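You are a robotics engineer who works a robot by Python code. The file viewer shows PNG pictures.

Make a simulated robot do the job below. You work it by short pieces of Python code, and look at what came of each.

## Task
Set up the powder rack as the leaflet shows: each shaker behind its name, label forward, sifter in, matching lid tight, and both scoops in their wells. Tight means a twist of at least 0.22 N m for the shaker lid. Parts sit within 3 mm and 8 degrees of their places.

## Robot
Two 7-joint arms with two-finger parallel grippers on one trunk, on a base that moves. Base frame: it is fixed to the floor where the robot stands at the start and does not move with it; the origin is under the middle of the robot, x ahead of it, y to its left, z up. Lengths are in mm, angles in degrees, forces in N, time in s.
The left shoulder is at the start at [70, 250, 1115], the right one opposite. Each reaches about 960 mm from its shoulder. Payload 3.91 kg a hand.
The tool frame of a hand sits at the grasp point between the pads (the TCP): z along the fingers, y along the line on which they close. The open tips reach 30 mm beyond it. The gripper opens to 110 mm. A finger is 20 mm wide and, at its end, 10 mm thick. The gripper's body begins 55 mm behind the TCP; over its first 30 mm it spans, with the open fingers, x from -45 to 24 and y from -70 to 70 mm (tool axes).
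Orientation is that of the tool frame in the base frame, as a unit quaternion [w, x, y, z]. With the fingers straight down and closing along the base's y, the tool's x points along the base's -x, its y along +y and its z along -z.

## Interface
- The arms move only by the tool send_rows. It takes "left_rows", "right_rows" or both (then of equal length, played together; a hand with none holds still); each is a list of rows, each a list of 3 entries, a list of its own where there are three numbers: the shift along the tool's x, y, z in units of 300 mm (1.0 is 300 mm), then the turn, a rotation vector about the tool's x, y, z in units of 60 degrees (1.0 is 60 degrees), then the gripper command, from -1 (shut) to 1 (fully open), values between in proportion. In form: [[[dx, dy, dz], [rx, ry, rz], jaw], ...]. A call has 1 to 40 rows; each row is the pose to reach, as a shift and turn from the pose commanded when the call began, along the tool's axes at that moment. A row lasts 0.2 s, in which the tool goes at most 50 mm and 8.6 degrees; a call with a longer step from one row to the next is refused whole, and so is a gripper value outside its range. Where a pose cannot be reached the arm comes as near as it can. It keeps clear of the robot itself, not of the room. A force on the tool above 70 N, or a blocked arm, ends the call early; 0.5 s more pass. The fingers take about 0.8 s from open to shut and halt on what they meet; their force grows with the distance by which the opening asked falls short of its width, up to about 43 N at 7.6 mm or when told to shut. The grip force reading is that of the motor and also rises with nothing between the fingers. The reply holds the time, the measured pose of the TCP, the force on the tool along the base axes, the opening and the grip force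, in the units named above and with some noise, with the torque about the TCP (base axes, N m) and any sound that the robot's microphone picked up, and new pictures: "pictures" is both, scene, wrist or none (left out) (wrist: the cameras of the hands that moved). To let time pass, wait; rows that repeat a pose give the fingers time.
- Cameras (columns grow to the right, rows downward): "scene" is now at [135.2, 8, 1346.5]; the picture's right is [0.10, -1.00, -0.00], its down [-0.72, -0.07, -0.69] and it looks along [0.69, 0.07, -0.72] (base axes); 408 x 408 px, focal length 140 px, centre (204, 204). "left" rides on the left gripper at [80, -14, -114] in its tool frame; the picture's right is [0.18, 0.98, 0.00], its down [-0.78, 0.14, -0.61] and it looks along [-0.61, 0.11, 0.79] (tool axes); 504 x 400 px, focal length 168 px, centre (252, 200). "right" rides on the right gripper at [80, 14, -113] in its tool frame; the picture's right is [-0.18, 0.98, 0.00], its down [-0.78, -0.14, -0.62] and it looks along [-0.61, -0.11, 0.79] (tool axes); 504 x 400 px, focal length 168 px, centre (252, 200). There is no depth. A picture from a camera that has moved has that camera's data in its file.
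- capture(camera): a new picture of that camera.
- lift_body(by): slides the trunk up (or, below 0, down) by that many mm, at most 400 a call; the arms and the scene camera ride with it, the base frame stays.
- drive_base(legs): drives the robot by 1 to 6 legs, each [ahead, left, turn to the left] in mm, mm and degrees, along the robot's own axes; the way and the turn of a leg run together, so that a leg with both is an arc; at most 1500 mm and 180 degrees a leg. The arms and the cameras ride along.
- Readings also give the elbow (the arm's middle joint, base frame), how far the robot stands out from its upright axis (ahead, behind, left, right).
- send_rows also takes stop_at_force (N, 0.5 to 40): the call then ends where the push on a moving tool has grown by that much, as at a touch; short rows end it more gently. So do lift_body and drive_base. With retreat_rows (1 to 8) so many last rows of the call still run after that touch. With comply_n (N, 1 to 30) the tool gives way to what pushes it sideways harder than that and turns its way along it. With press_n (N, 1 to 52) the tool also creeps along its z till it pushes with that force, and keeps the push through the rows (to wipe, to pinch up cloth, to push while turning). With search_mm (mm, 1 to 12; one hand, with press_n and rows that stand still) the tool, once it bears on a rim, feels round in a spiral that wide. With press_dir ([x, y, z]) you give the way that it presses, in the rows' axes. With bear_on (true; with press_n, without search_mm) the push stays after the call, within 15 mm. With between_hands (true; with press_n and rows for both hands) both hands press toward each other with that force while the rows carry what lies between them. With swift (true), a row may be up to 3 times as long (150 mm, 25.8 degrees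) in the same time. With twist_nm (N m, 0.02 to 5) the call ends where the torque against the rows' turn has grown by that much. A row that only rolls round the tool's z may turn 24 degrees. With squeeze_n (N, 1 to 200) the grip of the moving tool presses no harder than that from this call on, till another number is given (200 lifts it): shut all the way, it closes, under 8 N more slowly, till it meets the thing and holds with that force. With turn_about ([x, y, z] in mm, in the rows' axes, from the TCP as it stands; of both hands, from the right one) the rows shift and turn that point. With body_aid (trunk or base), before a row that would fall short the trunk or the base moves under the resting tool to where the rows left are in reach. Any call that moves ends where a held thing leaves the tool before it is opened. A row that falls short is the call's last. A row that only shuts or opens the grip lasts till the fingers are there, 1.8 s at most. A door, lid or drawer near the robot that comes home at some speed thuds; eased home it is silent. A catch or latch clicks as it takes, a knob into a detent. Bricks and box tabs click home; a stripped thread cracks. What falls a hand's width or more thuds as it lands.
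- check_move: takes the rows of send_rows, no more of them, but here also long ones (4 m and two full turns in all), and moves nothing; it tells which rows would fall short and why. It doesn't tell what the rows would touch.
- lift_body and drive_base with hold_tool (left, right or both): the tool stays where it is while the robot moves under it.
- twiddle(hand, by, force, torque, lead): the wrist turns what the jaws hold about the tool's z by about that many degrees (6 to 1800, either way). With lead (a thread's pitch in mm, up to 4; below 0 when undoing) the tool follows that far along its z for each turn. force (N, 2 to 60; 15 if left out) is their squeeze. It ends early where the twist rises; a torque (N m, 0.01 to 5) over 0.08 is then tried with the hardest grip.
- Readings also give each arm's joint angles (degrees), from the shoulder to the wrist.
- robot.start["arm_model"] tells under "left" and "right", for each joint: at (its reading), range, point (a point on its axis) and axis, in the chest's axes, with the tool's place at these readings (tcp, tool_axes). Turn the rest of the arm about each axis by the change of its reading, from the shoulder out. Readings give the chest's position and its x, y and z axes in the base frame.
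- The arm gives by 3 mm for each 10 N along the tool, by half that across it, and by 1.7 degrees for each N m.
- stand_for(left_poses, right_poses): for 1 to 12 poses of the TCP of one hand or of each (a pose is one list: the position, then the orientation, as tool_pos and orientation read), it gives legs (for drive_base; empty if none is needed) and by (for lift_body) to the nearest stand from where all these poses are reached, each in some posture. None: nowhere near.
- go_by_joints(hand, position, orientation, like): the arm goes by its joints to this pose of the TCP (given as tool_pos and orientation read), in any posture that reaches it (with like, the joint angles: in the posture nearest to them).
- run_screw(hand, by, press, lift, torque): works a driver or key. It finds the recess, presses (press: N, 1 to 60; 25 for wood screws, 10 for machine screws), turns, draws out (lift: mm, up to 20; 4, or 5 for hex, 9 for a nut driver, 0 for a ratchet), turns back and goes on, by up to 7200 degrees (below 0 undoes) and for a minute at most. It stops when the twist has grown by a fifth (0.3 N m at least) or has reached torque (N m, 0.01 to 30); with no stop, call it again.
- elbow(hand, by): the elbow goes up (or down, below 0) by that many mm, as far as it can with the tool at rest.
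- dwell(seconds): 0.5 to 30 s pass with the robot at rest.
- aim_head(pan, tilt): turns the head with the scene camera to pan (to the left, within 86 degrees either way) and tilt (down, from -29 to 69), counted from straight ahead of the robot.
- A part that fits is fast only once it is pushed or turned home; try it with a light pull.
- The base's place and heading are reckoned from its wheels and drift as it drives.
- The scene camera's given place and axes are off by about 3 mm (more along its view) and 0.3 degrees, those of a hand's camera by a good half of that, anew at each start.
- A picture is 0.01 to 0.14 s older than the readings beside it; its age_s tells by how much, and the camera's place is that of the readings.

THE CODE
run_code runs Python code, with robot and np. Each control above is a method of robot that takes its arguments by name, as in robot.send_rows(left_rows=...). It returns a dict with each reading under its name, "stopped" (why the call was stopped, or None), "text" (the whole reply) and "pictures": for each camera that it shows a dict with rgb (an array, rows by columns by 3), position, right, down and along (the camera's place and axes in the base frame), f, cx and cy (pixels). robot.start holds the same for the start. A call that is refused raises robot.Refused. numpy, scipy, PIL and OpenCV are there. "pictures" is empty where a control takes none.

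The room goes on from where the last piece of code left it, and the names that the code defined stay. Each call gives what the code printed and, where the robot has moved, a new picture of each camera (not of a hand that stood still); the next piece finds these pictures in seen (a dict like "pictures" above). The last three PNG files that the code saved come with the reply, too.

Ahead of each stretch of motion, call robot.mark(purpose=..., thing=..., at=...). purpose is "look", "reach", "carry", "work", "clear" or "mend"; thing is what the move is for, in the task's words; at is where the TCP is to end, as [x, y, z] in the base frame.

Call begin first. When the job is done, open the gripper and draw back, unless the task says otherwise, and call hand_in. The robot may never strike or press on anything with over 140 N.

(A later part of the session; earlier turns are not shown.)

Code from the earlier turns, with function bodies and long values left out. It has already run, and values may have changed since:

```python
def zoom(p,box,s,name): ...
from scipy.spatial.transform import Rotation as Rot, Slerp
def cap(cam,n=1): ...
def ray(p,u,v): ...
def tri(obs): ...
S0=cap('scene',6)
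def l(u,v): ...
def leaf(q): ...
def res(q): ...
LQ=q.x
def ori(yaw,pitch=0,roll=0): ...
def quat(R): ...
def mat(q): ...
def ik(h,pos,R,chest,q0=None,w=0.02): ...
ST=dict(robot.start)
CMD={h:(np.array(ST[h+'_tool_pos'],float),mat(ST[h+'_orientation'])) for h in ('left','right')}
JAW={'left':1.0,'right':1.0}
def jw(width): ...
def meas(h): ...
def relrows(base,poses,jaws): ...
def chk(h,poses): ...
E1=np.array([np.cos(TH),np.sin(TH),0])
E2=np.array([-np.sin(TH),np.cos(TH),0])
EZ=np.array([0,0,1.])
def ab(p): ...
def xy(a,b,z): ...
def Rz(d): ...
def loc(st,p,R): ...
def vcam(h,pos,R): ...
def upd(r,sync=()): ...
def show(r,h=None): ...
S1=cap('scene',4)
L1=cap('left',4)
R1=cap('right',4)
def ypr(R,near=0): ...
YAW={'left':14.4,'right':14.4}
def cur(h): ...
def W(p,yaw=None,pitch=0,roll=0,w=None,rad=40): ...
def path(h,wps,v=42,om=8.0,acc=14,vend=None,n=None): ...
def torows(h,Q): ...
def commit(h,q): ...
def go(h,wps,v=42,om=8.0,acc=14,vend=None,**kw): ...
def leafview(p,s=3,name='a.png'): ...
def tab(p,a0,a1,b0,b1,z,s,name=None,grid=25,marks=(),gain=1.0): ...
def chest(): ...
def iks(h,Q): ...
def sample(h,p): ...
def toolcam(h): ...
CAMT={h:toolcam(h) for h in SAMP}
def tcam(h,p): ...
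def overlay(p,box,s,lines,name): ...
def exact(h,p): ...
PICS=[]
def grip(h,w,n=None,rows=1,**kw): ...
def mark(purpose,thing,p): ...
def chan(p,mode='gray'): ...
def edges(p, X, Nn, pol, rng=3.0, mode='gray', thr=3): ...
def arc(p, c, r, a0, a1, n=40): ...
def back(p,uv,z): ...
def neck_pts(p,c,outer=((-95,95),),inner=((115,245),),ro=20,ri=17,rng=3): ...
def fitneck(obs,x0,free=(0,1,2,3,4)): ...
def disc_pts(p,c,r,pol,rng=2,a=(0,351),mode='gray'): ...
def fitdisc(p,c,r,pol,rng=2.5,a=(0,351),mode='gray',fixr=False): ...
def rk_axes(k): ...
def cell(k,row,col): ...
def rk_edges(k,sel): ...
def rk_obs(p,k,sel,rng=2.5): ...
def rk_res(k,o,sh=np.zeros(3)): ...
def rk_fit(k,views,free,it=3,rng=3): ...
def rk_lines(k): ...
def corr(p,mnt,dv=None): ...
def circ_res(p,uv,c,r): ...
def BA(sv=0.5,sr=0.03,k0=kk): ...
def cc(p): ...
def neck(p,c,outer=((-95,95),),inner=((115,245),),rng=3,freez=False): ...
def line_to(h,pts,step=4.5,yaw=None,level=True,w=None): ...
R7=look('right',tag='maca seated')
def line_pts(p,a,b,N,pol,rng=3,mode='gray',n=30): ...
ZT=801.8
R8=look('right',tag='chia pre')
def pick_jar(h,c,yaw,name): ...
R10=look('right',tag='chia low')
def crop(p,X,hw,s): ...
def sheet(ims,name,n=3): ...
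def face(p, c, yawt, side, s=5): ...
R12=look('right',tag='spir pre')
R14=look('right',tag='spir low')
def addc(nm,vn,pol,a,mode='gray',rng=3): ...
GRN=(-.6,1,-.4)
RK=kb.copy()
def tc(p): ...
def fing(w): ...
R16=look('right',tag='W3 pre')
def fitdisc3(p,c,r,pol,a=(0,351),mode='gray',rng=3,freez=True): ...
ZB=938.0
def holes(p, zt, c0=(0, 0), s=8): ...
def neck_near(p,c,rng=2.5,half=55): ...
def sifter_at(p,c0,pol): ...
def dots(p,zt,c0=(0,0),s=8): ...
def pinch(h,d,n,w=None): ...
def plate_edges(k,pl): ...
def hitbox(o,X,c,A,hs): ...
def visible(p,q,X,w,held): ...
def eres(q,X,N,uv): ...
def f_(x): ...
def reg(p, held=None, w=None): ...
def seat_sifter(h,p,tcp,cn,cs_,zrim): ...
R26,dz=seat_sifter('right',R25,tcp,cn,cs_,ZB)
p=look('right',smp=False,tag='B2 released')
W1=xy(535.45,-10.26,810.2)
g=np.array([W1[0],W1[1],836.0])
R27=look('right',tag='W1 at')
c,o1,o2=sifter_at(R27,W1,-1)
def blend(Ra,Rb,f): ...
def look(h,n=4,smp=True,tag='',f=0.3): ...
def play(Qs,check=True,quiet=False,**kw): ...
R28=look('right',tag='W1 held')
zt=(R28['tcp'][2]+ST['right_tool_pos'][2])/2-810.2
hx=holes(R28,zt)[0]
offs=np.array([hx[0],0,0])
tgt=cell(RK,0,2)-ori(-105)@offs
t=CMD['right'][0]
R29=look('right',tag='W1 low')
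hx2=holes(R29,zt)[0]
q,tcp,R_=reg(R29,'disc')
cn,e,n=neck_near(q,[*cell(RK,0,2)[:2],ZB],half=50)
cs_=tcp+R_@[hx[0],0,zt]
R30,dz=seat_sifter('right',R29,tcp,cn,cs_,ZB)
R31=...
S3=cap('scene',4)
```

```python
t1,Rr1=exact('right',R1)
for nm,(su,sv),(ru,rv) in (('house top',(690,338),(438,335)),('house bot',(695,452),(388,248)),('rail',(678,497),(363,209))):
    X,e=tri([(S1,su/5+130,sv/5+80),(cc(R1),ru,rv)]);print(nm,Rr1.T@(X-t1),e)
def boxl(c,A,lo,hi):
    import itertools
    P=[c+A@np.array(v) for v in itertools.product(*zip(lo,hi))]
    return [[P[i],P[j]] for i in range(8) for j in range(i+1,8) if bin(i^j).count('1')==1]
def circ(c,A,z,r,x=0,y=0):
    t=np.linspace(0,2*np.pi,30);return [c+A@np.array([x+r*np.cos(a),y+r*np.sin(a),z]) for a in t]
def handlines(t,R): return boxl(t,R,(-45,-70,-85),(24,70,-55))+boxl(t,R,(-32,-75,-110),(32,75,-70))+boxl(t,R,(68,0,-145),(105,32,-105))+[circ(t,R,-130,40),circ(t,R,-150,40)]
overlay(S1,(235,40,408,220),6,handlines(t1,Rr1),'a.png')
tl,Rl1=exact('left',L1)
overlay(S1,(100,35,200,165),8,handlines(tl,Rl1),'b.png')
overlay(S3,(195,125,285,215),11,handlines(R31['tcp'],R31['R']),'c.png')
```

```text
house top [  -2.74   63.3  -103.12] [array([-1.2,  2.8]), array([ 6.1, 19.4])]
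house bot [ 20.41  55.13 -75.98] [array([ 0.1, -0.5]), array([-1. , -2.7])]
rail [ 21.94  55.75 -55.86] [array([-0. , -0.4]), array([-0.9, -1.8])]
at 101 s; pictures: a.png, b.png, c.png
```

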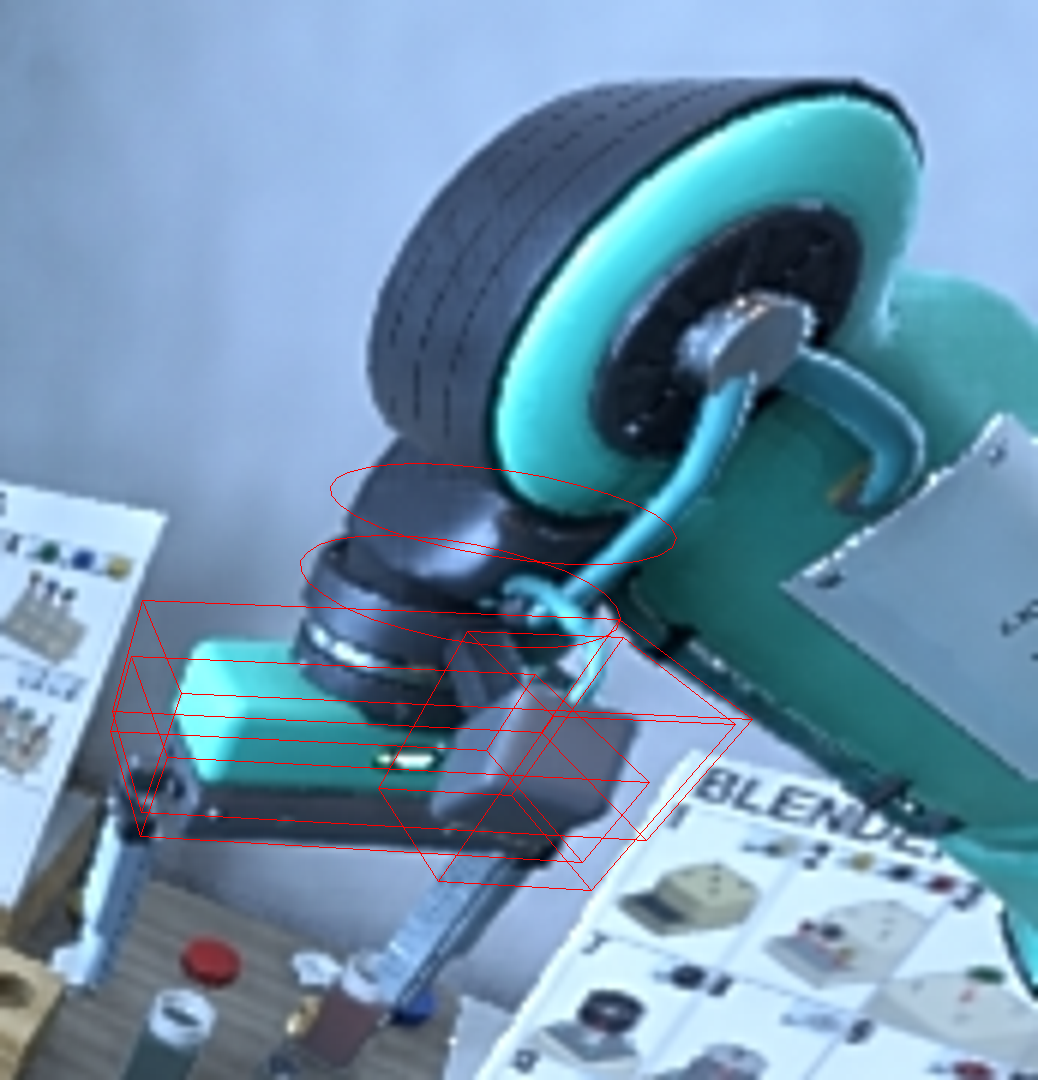

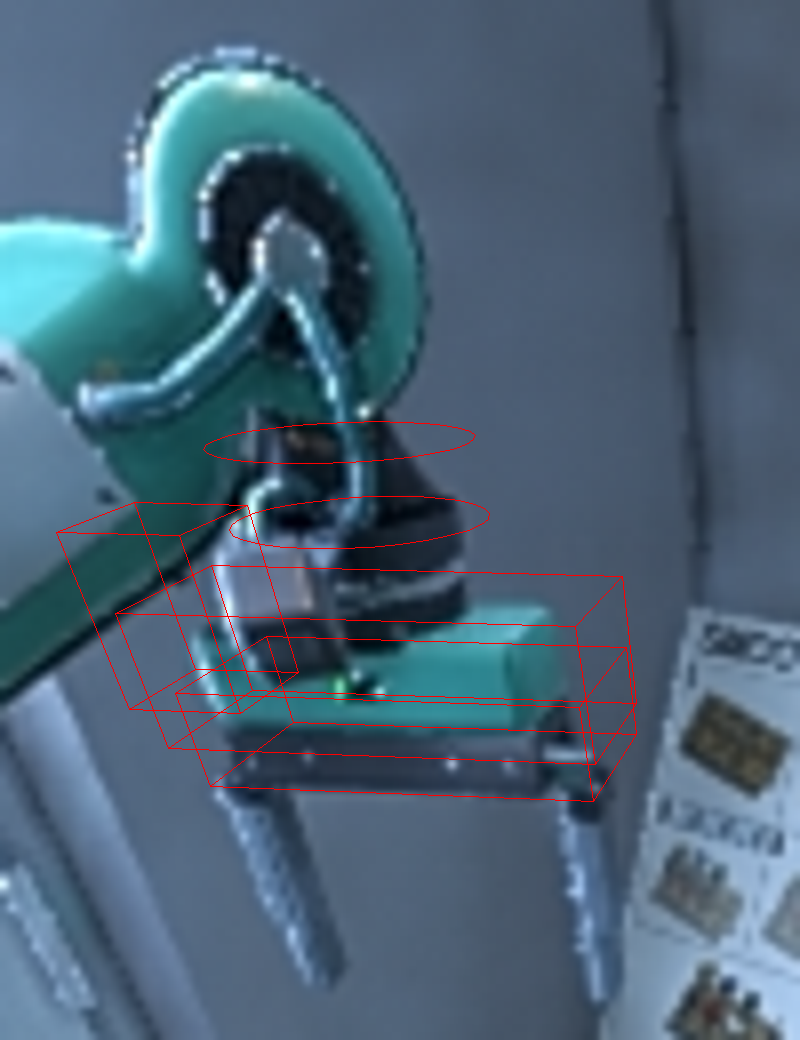

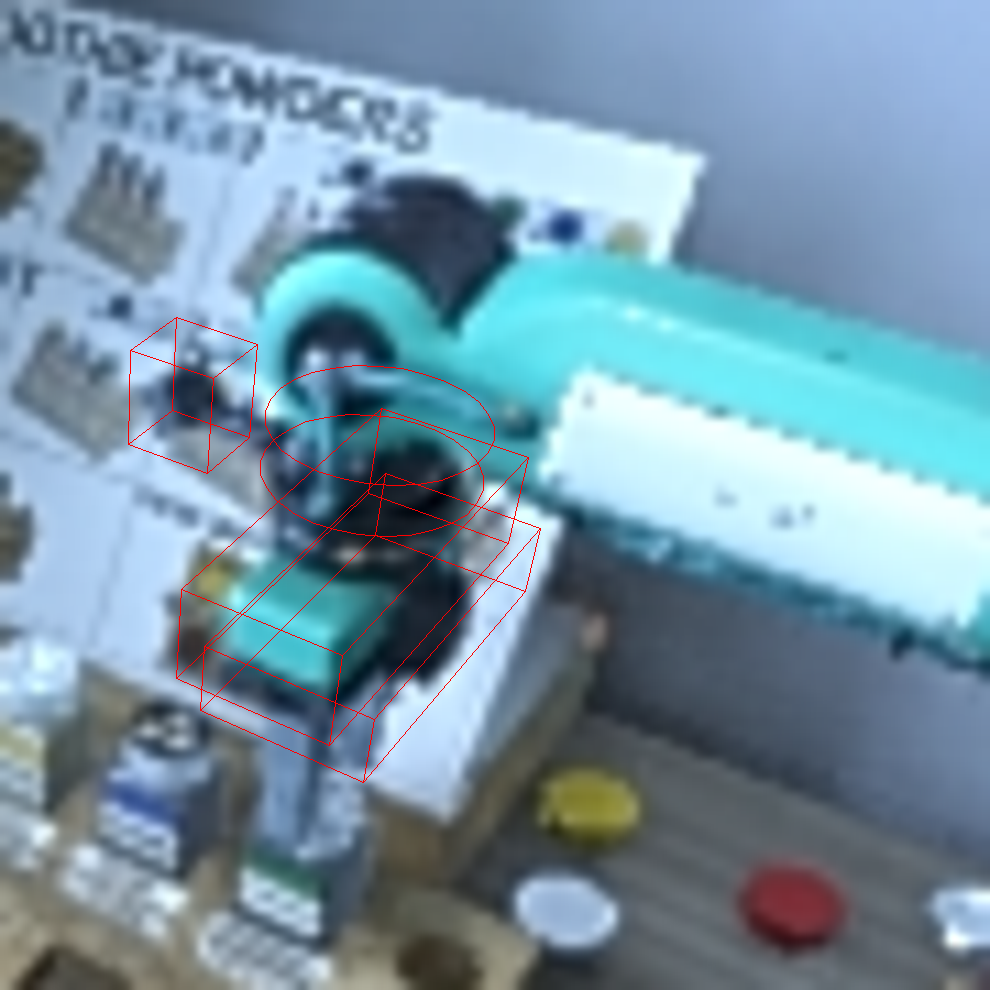

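```python
tab(cc(R16),700,1010,-120,280,ZT,3,'a.png',grid=20,gain=1.4)
tab(cc(R12),700,900,-160,300,ZT,3,'b.png',grid=20,gain=1.6)
tab(cc(R8),700,1010,-240,100,ZT,3,'c.png',grid=20)
```

```text
at 101 s; pictures: a.png, b.png, c.png
```

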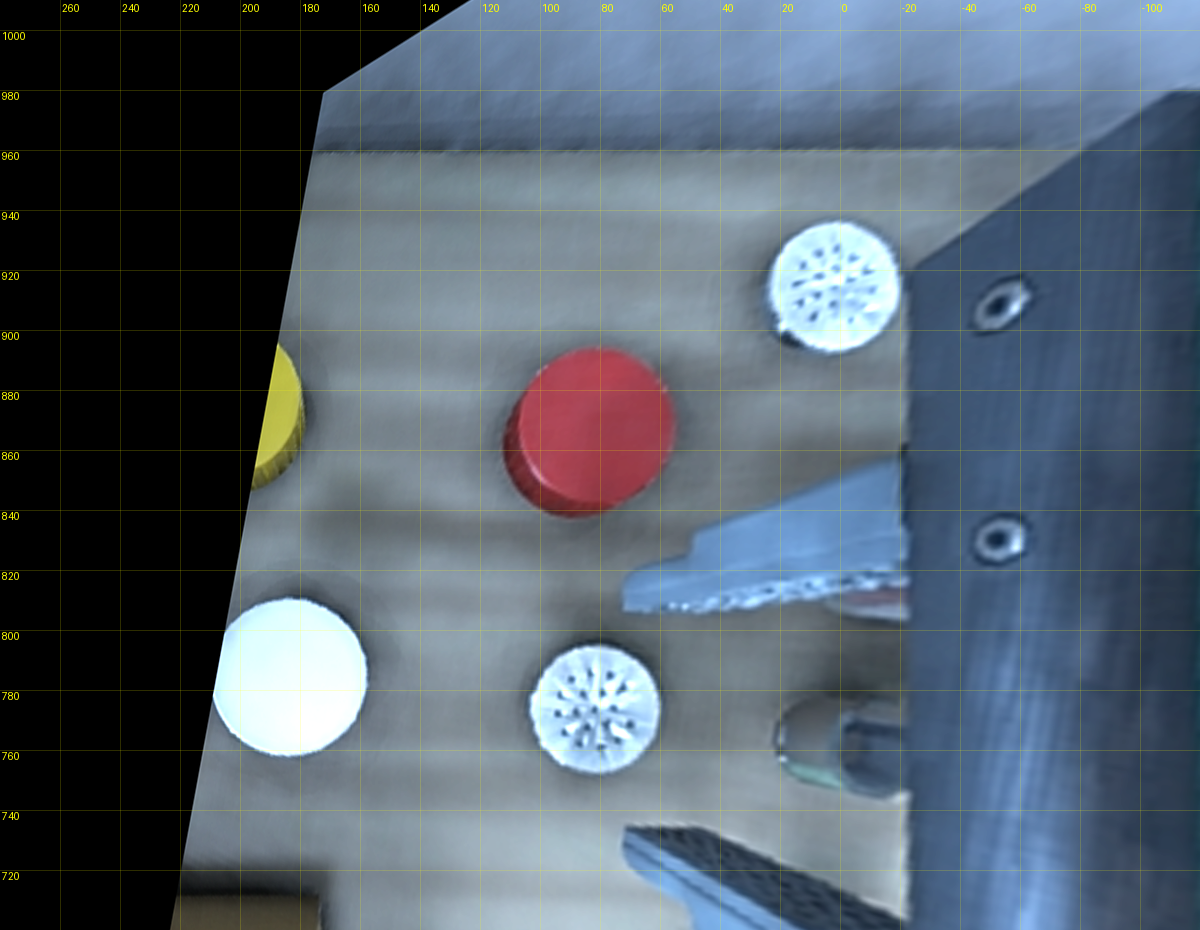

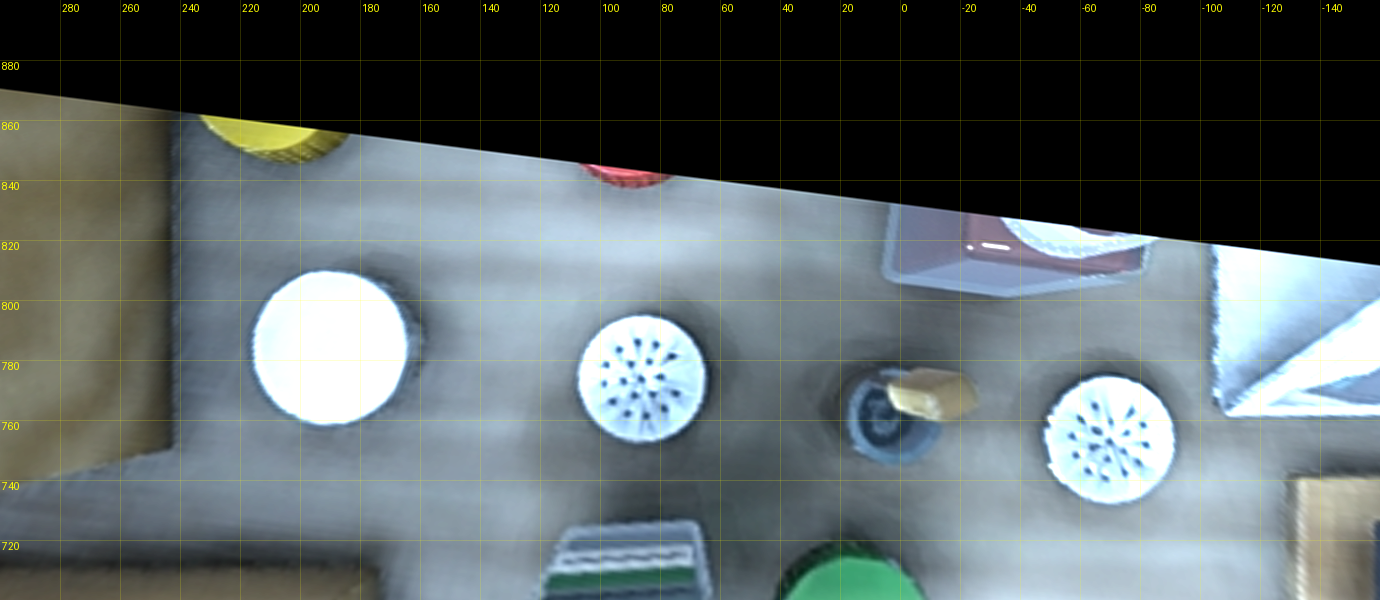

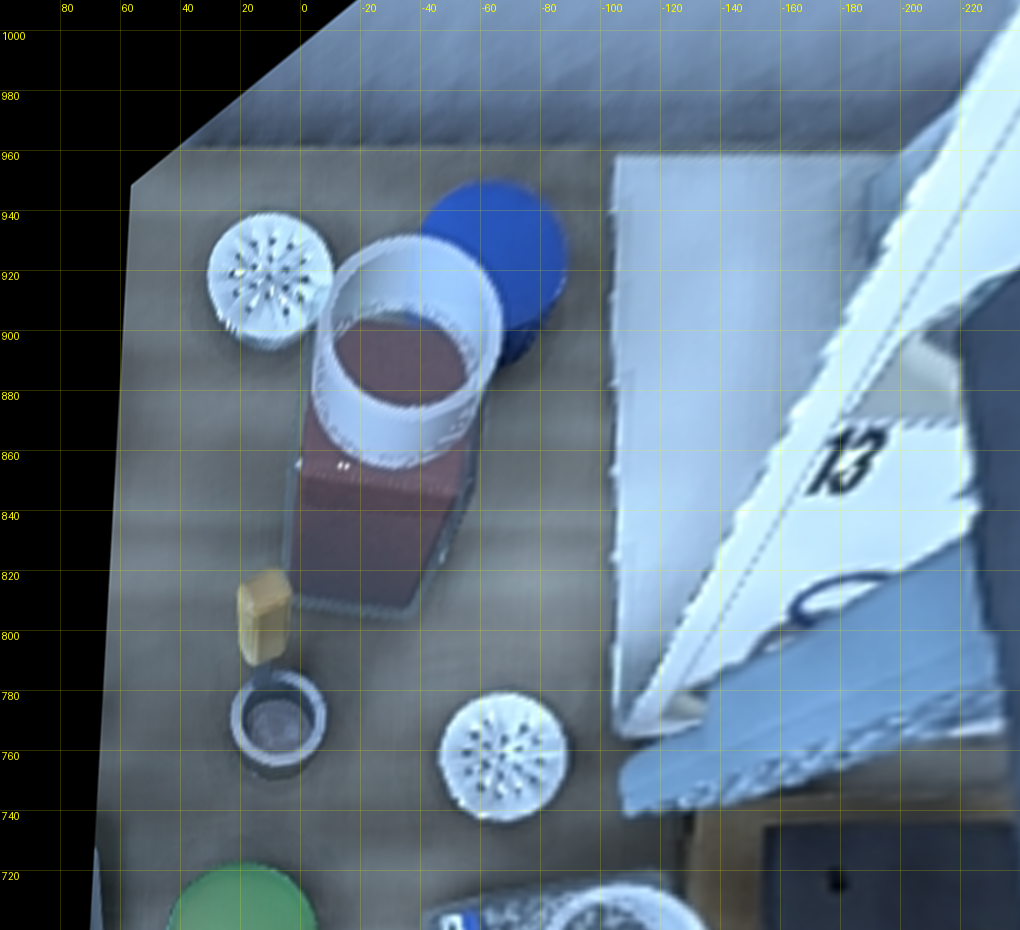

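```python
GL=xy(696.4,19,817.4)
g=np.array([GL[0],GL[1],836.5]);mark('reach','green lid',g)
t=CMD['right'][0]
Q=path('right',[W(t+EZ*30,-100,rad=20),W(xy(690,90,985),-10,w=62,rad=90),W(g+EZ*60,38,w=62,rad=40),W(g+EZ*4,40,w=62)],om=8.3,vend=.5)
print(len(Q),iks('right',Q)[-1].round())
play({'right':Q})
R32=look('right',tag='green at')
def lid_at(p,c0,mode,a=(-100,100),pol=-1):
    c,e=fitdisc3(cc(p),c0,23.8,pol,a=a,mode=mode,rng=4,freez=False);o1=p['R'].T@(c-p['tcp'])
    c2,e2=fitdisc3(cc(p),c,23.8,pol,a=a,mode=mode);o2=p['R'].T@(c2-p['tcp']);print('in tool',o1,round(e,2),'free z',o2,round(e2,2));return c,o1,o2
c,o1,o2=lid_at(R32,GL,GRN)
overlay(cc(R32),(190,130,320,220),9,[circ(c,np.eye(3),0,23.8),circ(c,np.eye(3),ZT-c[2],23.8)],'a.png')
```

```text
23 [  71.   55.  -88.  109. -105.   81. -151.    0.  642. -342. 1093.]
t 106.6 stopped: None
  right [ 676.  -161.2  838.5] err [-1.59  0.69 -2.  ] [ 0.    0.   -0.01] w 62.2 g 0.1 F [0.7, -0.2, 0.1] T [0.0, -0.03, 0.01] 
    q [73.0, 55.4, -90.2, 110.3, -104.3, 79.9, -149.4] elbow ab [ 644.5  -344.43] 1096.2
  >> right joints allow a turn about the tool's z of: [340.0, -20.0]
  exact right ab [695.99  18.08] 838.0 ypr [39.98  0.11  0.13] vs cmd [-0.63 -0.79 -2.49] [ 0.17  0.   -0.02]
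in tool [-0.53  0.4  20.62] 0.28 free z [-2.3   0.04 22.83] 0.17
at 107 s; pictures: scene, right, a.png
```

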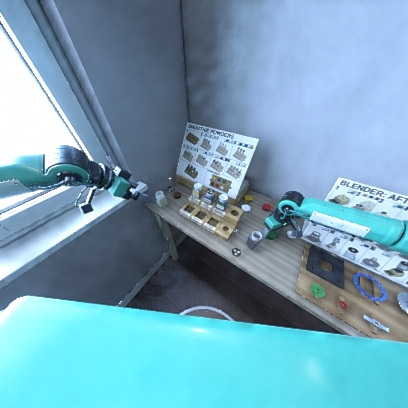

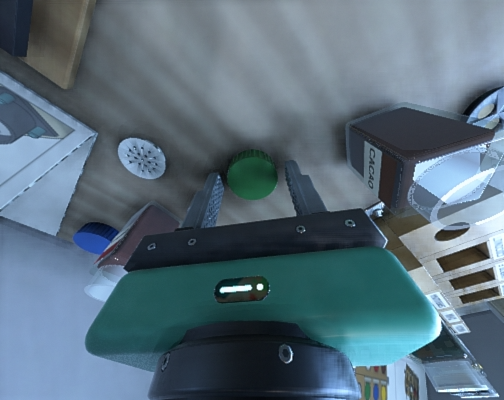

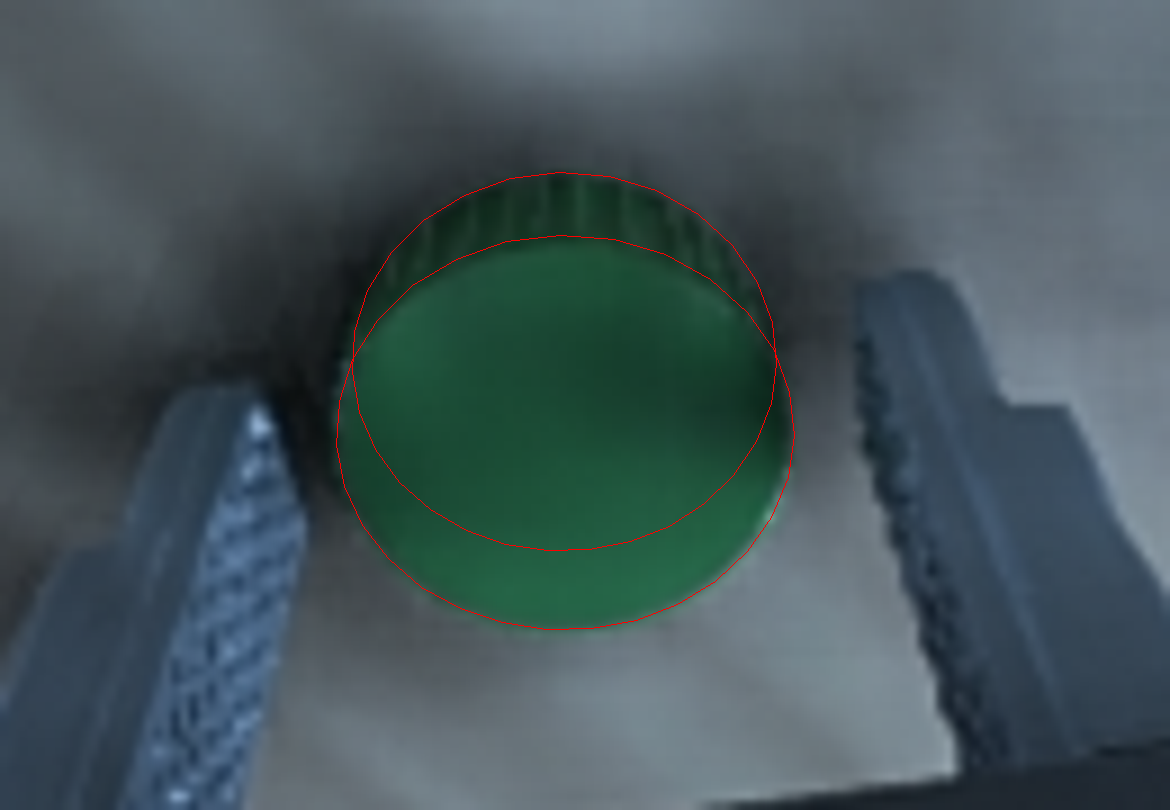

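```python
pinch('right',-EZ*2.4+R32['R']@[-.6,.3,0],15)
assert 44<ST['right_width']<50
R33=look('right',tag='green held')
c,o1,o2=lid_at(R33,c,GRN)
zl=(R33['tcp'][2]+ST['right_tool_pos'][2])/2-817.5   # lid top in tool z
NECK={(0,0):xy(669.3,427.7,ZB),(0,1):xy(668.8,350.9,ZB),(0,2):xy(668.7,275.7,ZB)}
c,e=fitdisc3(cc(R33),R33['tcp']+R33['R']@[o1[0],0,zl],23.8,-1,a=(-70,70),mode=GRN,freez=False);ol=R33['R'].T@(c-R33['tcp']);print(zl,ol)
tgt=NECK[0,2]-ori(60)@[ol[0],0,0];tgt[2]=940+15.7+zl+8
mark('carry','green lid',tgt-EZ*14)
t=CMD['right'][0]
go('right',[W(t+EZ*150,45,rad=80),W([*tgt[:2],1008],60,rad=35),W(tgt,60)],vend=.5)
R34=look('right',tag='green low')
q,tcp,R_=reg(R34,'disc');cs_=tcp+R_@[ol[0],0,zl];print('lid',ab(cs_),cs_[2],'neck',ab(NECK[0,2]))
overlay(q,(195,120,315,215),9,[circ(cs_,np.eye(3),0,23.8),circ(cs_,np.eye(3),-15.7,23.8),circ(NECK[0,2],np.eye(3),2,20.1),circ(NECK[0,2],np.eye(3),-17,20.1)],'a.png')
```

```text
t 108.3 stopped: None
  right [ 676.8 -160.6  836.5] err [-0.42  1.46  0.88] [-0.01 -0.11 -0.01] w 46.7 g 13.0 F [0.6, -0.4, 2.7] T [-0.03, 0.01, 0.05] 
    q [72.7, 55.3, -90.2, 110.3, -104.6, 79.7, -149.3] elbow ab [ 648.7  -343.09] 1096.7
  >> right joints allow a turn about the tool's z of: [340.0, -20.0]
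  exact right ab [694.66  17.81] 836.5 ypr [39.94  0.25 -0.13] vs cmd [-1.62 -0.53  0.88] [ 0.01 -0.28 -0.06]
in tool [-0.7   0.41 19.1 ] 0.41 free z [-3.64 -0.1  22.69] 0.21
18.997043125374375 [-0.63  0.39 19.  ]
t 111.4 stopped: None
  right [717.4  97.2 983.5] err [0.44 4.51 0.8 ] [-0.06  0.1   0.  ] w 46.7 g 12.3 F [0.1, 0.2, 0.2] T [0.04, 0.0, -0.03] 
    q [87.2, 19.6, -85.3, 85.1, -93.0, 93.4, -160.2] elbow ab [675.67 -96.  ] 1153.7
  >> right joints allow a turn about the tool's z of: [330.0, -10.0]
  exact right ab [669.33 278.91] 983.6 ypr [60.02 -0.17  0.06] vs cmd [1.75 3.49 0.95] [-0.12  0.14  0.02]
  reg ab [-0.2  -1.11] -0.01 [-0.   -0.01 -0.12] 225 0.13
lid [669.43 278.29] 964.6414832461988 neck [668.7 275.7]
at 111 s; pictures: scene, right, a.png
```

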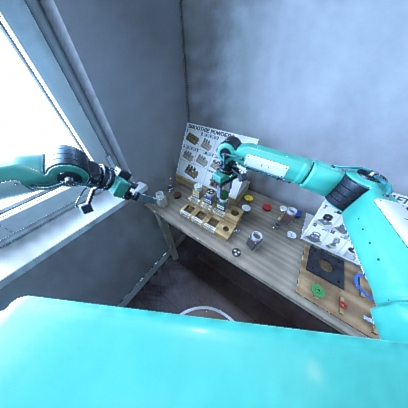

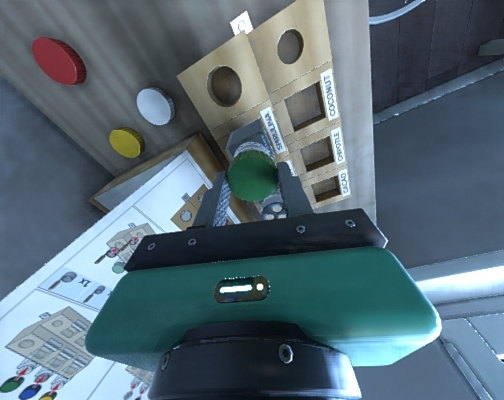

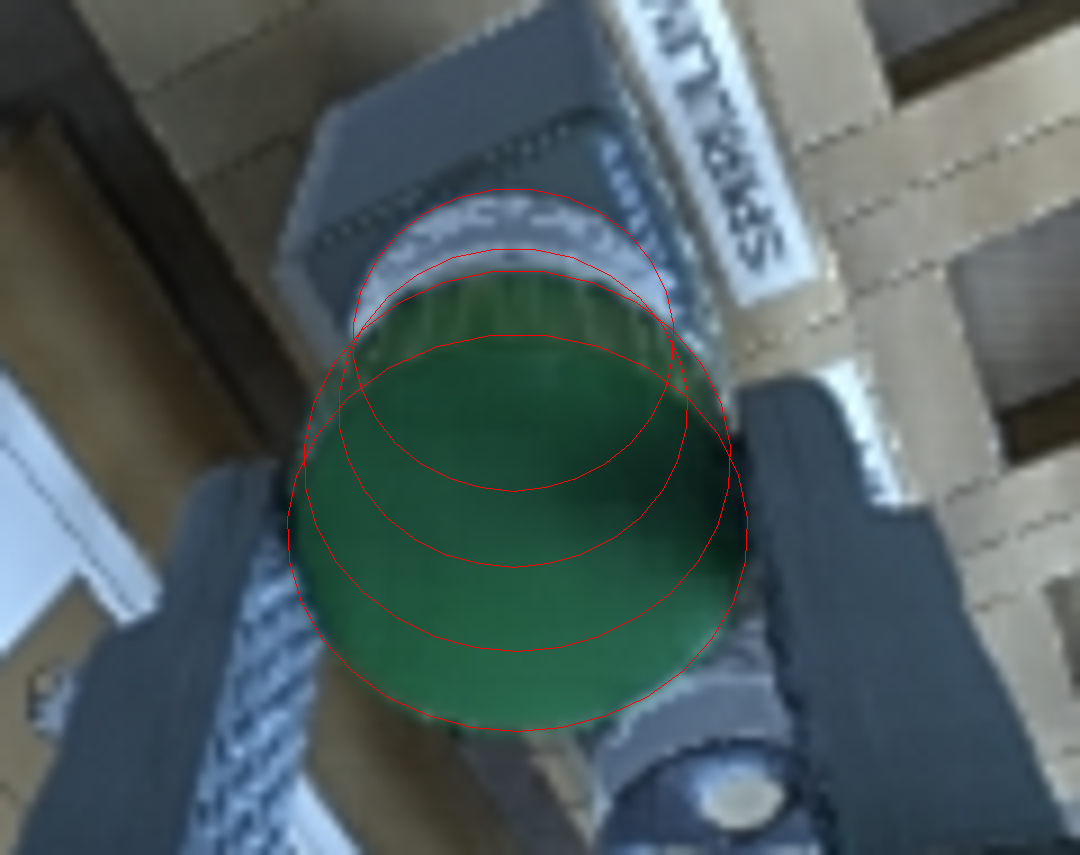

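```python
d=NECK[0,2]-cs_;d[2]=0;t0=R34['tcp']+d;gap=cs_[2]-15.7-940
r=play({'right':line_to('right',[t0-EZ*(gap-3.5),t0-EZ*(gap+16)],step=3,level=False)},stop_at_force=4)
R35=look('right',tag='green on')
q,tcp,R_=reg(R35,'disc');cs_=tcp+R_@[ol[0],0,zl];print('lid',ab(cs_),cs_[2],'bottom below sifter top',940-(cs_[2]-15.7))
overlay(q,(195,120,315,215),9,[circ(cs_,np.eye(3),0,23.8),circ(cs_,np.eye(3),-15.7,23.8),circ(NECK[0,2],np.eye(3),-17,20.1)],'a.png')
```

```text
t 113.7 stopped: stopped in row 9 (right hand): the force on the tool changed by as much as was asked; the commanded pose now lies on the row's line, as far along as the tool got
  right [716.9  94.  967.4] err [0. 0. 0.] [0.08 0.11 0.1 ] w 46.7 g 12.2 F [-0.9, -0.4, 1.2] T [0.03, -0.02, 0.03] 
    q [86.0, 20.1, -86.0, 85.8, -94.0, 92.3, -160.1] elbow ab [677.56 -96.11] 1144.6
  >> right joints allow a turn about the tool's z of: [340.0, -10.0]
  >> stopped in row 9 (right hand): the force on the tool changed by as much as was asked; the commanded pose now lies on the row's line, as far along as the tool got
  exact right ab [667.77 275.27] 967.0 ypr [59.93 -0.06  0.1 ] vs cmd [-0.63 -0.94 -0.39] [ 0.04  0.08 -0.07]
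  reg ab [ 0.97 -0.95] 0.55 [-0.03 -0.02 -0.03] 205 0.16
lid [668.97 274.84] 948.5359448283699 bottom below sifter top 7.164055171630139
at 114 s; pictures: scene, right, a.png
```

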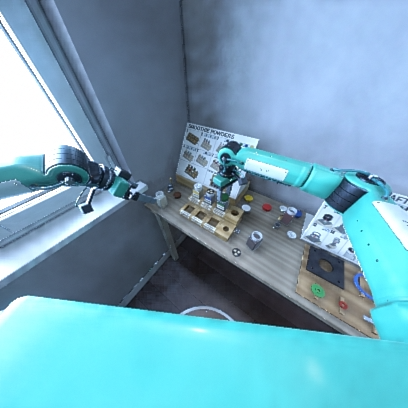

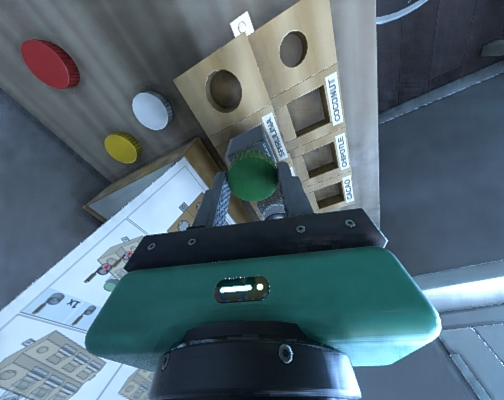

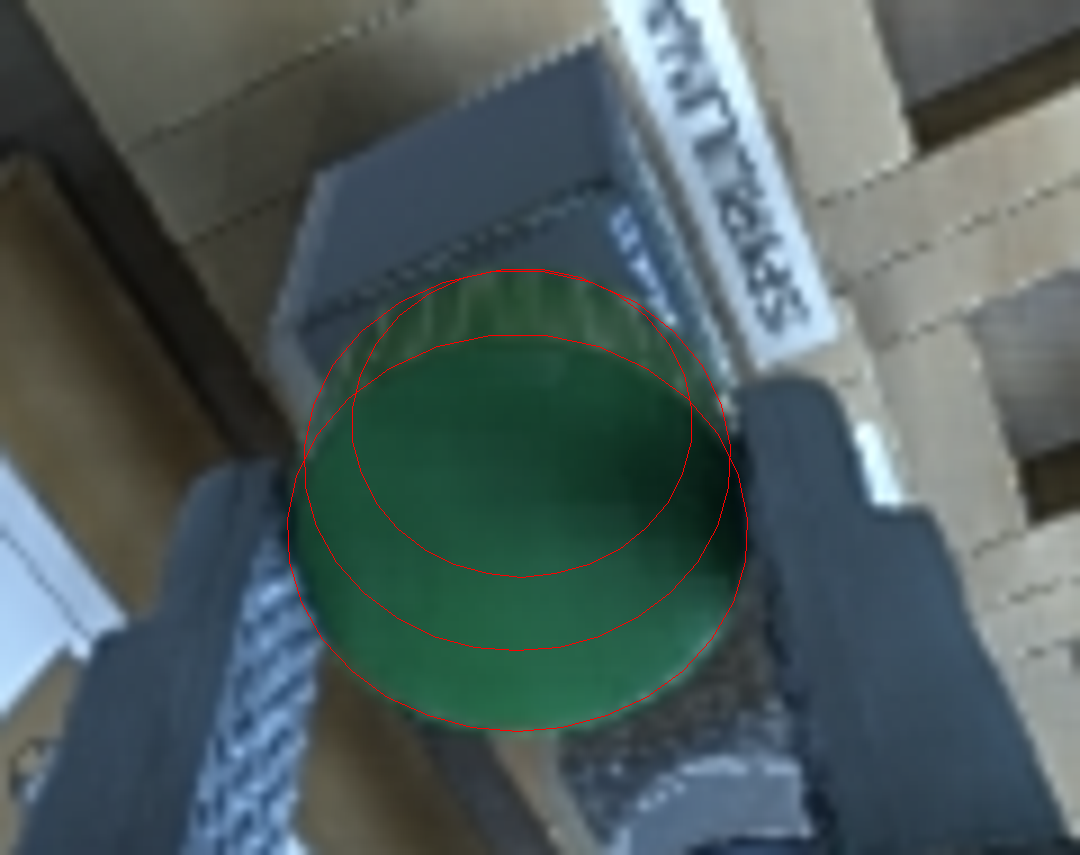

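```python
def roll(h,deg,per,shift=(0,0,0),w=None,ease=True,quiet=False,**kw):
    # clockwise (seen from above) for deg>0
    q0=cur(h);n=int(np.ceil(abs(deg)/per));st=np.ones(n)
    if ease and n>=3: st=np.r_[0.4,np.ones(n-1),0.5]
    a=np.cumsum(st)/st.sum()*deg;p0,R0=CMD[h]
    jaw=JAW[h] if w is None else jw(w);sh=[float(x) for x in R0.T@np.array(shift,float)/300]
    rows=[[sh,[0,0,float(x)/60],jaw] for x in a]
    t=robot.check_move(**{h+'_rows':rows})['text']
    if 'every row is in reach' not in t: raise RuntimeError(t)
    y0=YAW[h];j0=ST[h+'_joint angles'][6]
    r=robot.send_rows(**{h+'_rows':rows},**kw);upd(r);JAW[h]=jaw
    dj=(ST[h+'_joint angles'][6]-j0)*(1 if h=='right' else -1)
    YAW[h]=ypr(meas(h)[1],y0-dj)[0];turned=y0-YAW[h] if r['stopped'] else deg
    YAW[h]=y0-turned
    CMD[h]=(meas(h)[0] if (r['stopped'] or 'press_n' in kw) else p0+shift,R0@Rz(turned))
    if not quiet: show(r,h);print('  turned',round(turned,1),'yaw',round(YAW[h],1))
    return r
mark('work','green lid',R35['tcp']-EZ*4)
r=roll('right',320,16,shift=E2*0.8,press_n=5,twist_nm=0.12)
R36=look('right',tag='green stroke1')
q,tcp,R_=reg(R36,'disc');cs_=tcp+R_@[ol[0],0,zl];print('lid',ab(cs_),cs_[2])
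```

```text
t 118.3 stopped: None
  right [718.2  94.4 966.1] err [0. 0. 0.] [-0.22 -0.01 -0.  ] w 46.7 g 12.5 F [-1.4, -2.2, 3.5] T [-0.01, 0.08, 0.05] 
    q [77.7, 18.5, -74.4, 85.3, -102.8, 100.6, 158.3] elbow ab [669.16 -91.01] 1094.1
  >> right joints allow a turn about the tool's z of: [20.0, -330.0]
  turned 320 yaw -260.0
  exact right ab [668.58 274.69] 965.7 ypr [-259.93   -0.24    0.25] vs cmd [-1.31 -2.11 -0.37] [-0.25  0.14  0.08]
  reg ab [1.68 0.31] -0.55 [-0.02 -0.05  0.06] 108 0.13
lid [669.99 275.43] 946.1499743847115
at 118 s; pictures: scene, right
```

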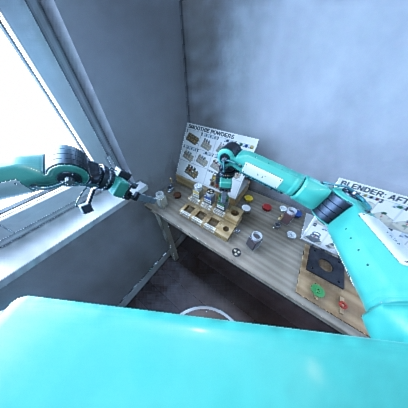

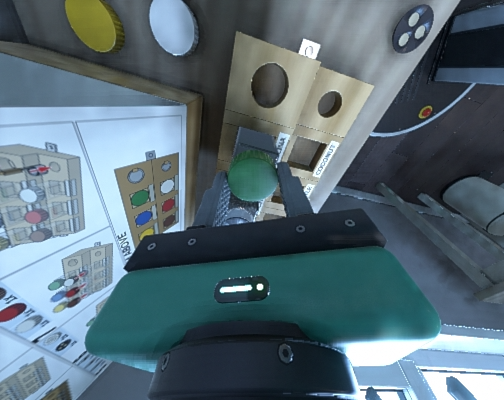

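```python
def rewind(h,deg,shift=(0,0,0),w=57,n=15,close=True):
    n_=int(np.ceil(abs(deg)/23));st=np.r_[0.5,np.ones(n_-1),0.5];a=np.cumsum(st)/st.sum()*(-deg);p0,R0=CMD[h]
    sh=[float(x) for x in R0.T@np.array(shift,float)/300]
    rows=[[[0,0,0],[0,0,0],jw(w)]]+[[sh,[0,0,float(x)/60],jw(w)] for x in a]
    if close: rows.append([sh,rows[-1][1],-1])
    t=robot.check_move(**{h+'_rows':rows})['text']
    if 'every row is in reach' not in t: raise RuntimeError(t)
    r=robot.send_rows(**{h+'_rows':rows},squeeze_n=n);upd(r);JAW[h]=rows[-1][2]
    assert not r['stopped'],r['text']
    YAW[h]+=deg;CMD[h]=(p0+shift,R0@Rz(-deg));show(r,h)
rewind('right',315,shift=-E1*0.8+E2*0.5)
r=roll('right',315,14,press_n=5,twist_nm=0.12)
R37=look('right',tag='green stroke2')
q,tcp,R_=reg(R37,'disc');cs_=tcp+R_@[0,0,zl];print('tcp',ab(tcp),tcp[2])
```

```text
t 124.1 stopped: None
  right [715.7  95.2 963.4] err [-0.55  2.22 -2.33] [-0.15 -0.11  0.27] w 46.9 g 12.6 F [1.2, 1.1, 0.1] T [0.03, -0.05, 0.0] 
    q [86.1, 19.9, -86.6, 85.6, -94.1, 91.8, -155.3] elbow ab [674.53 -96.4 ] 1148.4
  >> right joints allow a turn about the tool's z of: [330.0, -10.0]
t 129.3 stopped: None
  right [716.   95.8 961.3] err [0. 0. 0.] [-0.15 -0.05  0.22] w 46.9 g 12.9 F [2.0, -0.3, 4.7] T [0.02, 0.0, 0.04] 
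    q [77.7, 18.7, -75.0, 85.5, -102.8, 99.9, 158.4] elbow ab [669.03 -92.08] 1096.0
  >> right joints allow a turn about the tool's z of: [20.0, -330.0]
  turned 315 yaw -260.0
  exact right ab [667.67 275.77] 961.9 ypr [-259.75   -0.22    0.06] vs cmd [ 0.3  -2.23  0.59] [-0.12 -0.08  0.24]
  reg ab [ 1.55 -0.25] -0.96 [-0.03 -0.05 -0.02] 105 0.15
tcp [669.35 275.48] 960.8874638303736
at 129 s; pictures: scene, right
```

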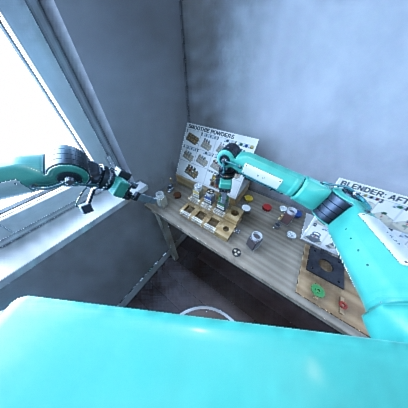

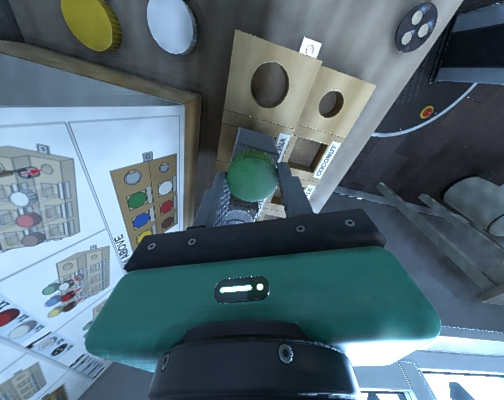

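```python
for p in (R34,R35,R36,R37):
    c,e=fitdisc3(cc(p),p['tcp']+p['R']@[0,0,18.5],23.8,-1,a=(-60,60),mode=GRN,freez=False);print(p['R'].T@(c-p['tcp']),round(e,2))
rewind('right',240,shift=EZ*1.5)
r=roll('right',240,10,press_n=4,twist_nm=0.12)
```

```text
[-0.4   0.38 18.5 ] 0.23
[-0.57  0.51 18.5 ] 0.23
[-0.45  0.1  18.5 ] 0.32
[-0.46 -0.42 18.5 ] 0.37
t 133.8 stopped: None
  right [715.   93.  959.5] err [-1.3  -0.57 -3.89] [-0.07  0.07  0.22] w 46.8 g 12.5 F [-0.9, 0.2, -0.4] T [0.02, 0.01, -0.01] 
    q [84.7, 19.8, -85.3, 85.5, -95.2, 92.6, -80.5] elbow ab [677.04 -96.87] 1135.5
  >> right joints allow a turn about the tool's z of: [260.0, -90.0]
t 136.5 stopped: stopped in row 10 (right hand): the torque grew by the amount asked; the commanded pose is now the measured one
  right [715.9  94.6 959.7] err [0. 0. 0.] [ 0.3  -0.1  -0.08] w 46.8 g 12.1 F [0.6, 0.6, -0.5] T [0.02, 0.04, -0.03] 
    q [82.9, 19.9, -82.8, 85.7, -97.2, 93.9, -0.6] elbow ab [674.07 -98.91] 1128.0
  >> right joints allow a turn about the tool's z of: [180.0, -170.0]
  >> stopped in row 10 (right hand): the torque grew by the amount asked; the commanded pose is now the measured one
  turned 79.8 yaw -99.8
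at 136 s; pictures: scene, right
```

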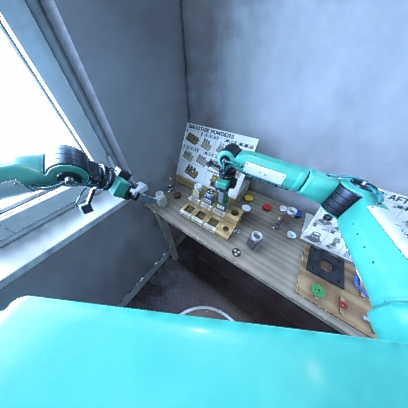

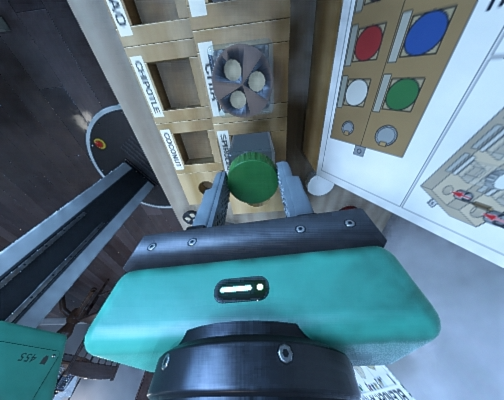

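```python
r=roll('right',40,1.5,ease=False,twist_nm=0.30,squeeze_n=22)
print(r['text'])
R38=look('right',tag='green tight')
q,tcp,R_=reg(R38,'disc')
c,e=fitdisc3(q,[*NECK[0,2][:2],942.5],23.8,-1,a=(-95,95),mode=GRN,freez=True);print(ab(c),c[2],e,'tcp',ab(tcp),tcp[2])
```

```text
t 141.7 stopped: stopped in row 15 (right hand): the torque grew by the amount asked; the commanded pose is now the measured one
  right [717.3  93.8 959.3] err [0. 0. 0.] [ 0.24 -0.02 -0.08] w 47.0 g 20.3 F [0.8, 0.3, 0.7] T [0.06, 0.01, 0.0] 
    q [82.4, 19.7, -82.1, 85.5, -97.7, 94.4, 18.1] elbow ab [675.64 -97.45] 1123.6
  >> right joints allow a turn about the tool's z of: [160.0, -190.0]
  >> stopped in row 15 (right hand): the torque grew by the amount asked; the commanded pose is now the measured one
  turned 18.9 yaw -118.8
time_s: 141.7
left_tool_pos: [498.3, 354.4, 1081.3]
left_orientation: [0.321, 0.182, 0.927, -0.064]
left_wrist_force: [-0.3, 0.7, 0.6]
left_wrist_torque: [0.0, -0.01, 0.02]
left_width: 110.0
left_grip_force: 0.1
left_joint angles: [130.2, 76.3, -121.9, 135.5, -93.9, 53.3, -154.9]
left_elbow: [95.8, 631.2, 1234.3]
right_tool_pos: [717.3, 93.8, 959.3]
right_orientation: [-0.001, 0.86, 0.509, 0.0]
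right_wrist_force: [0.8, 0.3, 0.7]
right_wrist_torque: [0.06, 0.01, 0.0]
right_width: 47.0
right_grip_force: 20.3
right_joint angles: [82.4, 19.7, -82.1, 85.5, -97.7, 94.4, 18.1]
right_elbow: [627.4, -269.0, 1123.6]
right joints allow a turn about the tool's z of: [160.0, -190.0]
trunk travel left (down, up): [-606.0, 334.0]
robot x, y, heading: [97.4, -26.7, 14.4]
stands out: [720.0, 290.0, 713.0, 439.0]
chest position: [103.1, -23.0, 1170.9]
chest axes: [[0.9686, 0.2486, -0.0036], [-0.2486, 0.9686, -0.0012], [0.0032, 0.0021, 1.0]]
head pan, tilt: [5.6, 46.2]
stopped in row 15 (right hand): the torque grew by the amount asked; the commanded pose is now the measured one
  exact right ab [670.27 276.65] 959.0 ypr [-118.76   -0.12   -0.04] vs cmd [ 1.74 -0.06 -0.25] [ 0.27 -0.11 -0.07]
  reg ab [-0.6   0.37] -0.32 [ 0.03 -0.   -0.01] 157 0.13
[669.21 274.08] 939.3706838096433 0.4143887711276326 tcp [669.66 277.08] 958.6947383521464
at 142 s; pictures: scene, right
```

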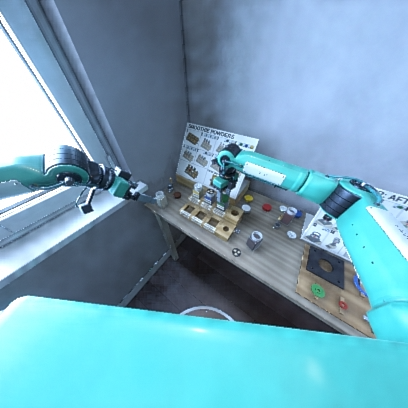

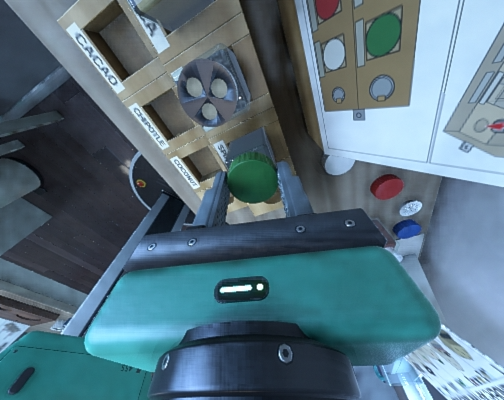

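```python
def onb(p,u,v,b):
    o,d=ray(p,u,v);X=o+d*(b-o@E2)/(d@E2);return np.r_[ab(X),X[2]]
print('room corner',onb(S0,500/4,0,723),onb(S0,540/4,165/4,723),onb(S1,285/5+130,100/5+80,723))
X,e=tri([(S0,520/4,85/4),(S1,287/5+130,60/5+80)]);print(ab(X),e)
print('leaf2 TL',onb(S1,1100/5+130,428/5+80,-105),'BL',onb(S1,893/5+130,765/5+80,-105))
print('leaf1',[np.r_[ab(x),x[2]] for x in leaf(LQ)])
for p in (R38,R14,R10,R7,R32):
    c,e=fitdisc3(cc(p),xy(910,-57,817.5),23.8,-1,a=(-80,80),mode=(-.7,-.3,1),freez=False);print('blue',ab(c),round(e,2))
for p in (R34,R35,R36,R37):
    c,e=fitdisc3(cc(p),xy(870,203,817.5),23.8,-1,a=(-90,90),mode=(.5,.5,-1),freez=False);print('yellow',ab(c),round(e,2))
zoom(R38,(300,120,504,330),5,'a.png');zoom(R32,(0,60,200,320),4,'b.png')
S4=cap('scene',4);zoom(S4,(190,110,408,290),6,'c.png')
```

```text
room corner [ 984.35  723.   1512.43] [ 986.82  723.   1397.82] [ 970.69  723.   1174.61]
[190.65  73.35] [array([52.2, 12.9]), array([115.3,  17.9])]
leaf2 TL [ 908.13 -105.   1066.31] BL [ 734.09 -105.    829.38]
leaf1 [array([758.29, 674.17, 871.99]), array([761.41, 244.4 , 871.99]), array([ 917.89,  245.54, 1137.24]), array([ 914.76,  675.31, 1137.24])]
blue [910.14 -59.7 ] 0.19
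blue [921.18 -63.33] 0.0
blue [908.89 -57.53] 0.3
blue [909.8  -60.16] 0.18
blue [907.61 -57.83] 0.35
yellow [870.83 204.41] 0.05
yellow [868.48 204.12] 0.06
yellow [868.74 201.75] 0.06
yellow [869.77 203.1 ] 0.05
at 142 s; pictures: a.png, b.png, c.png
```

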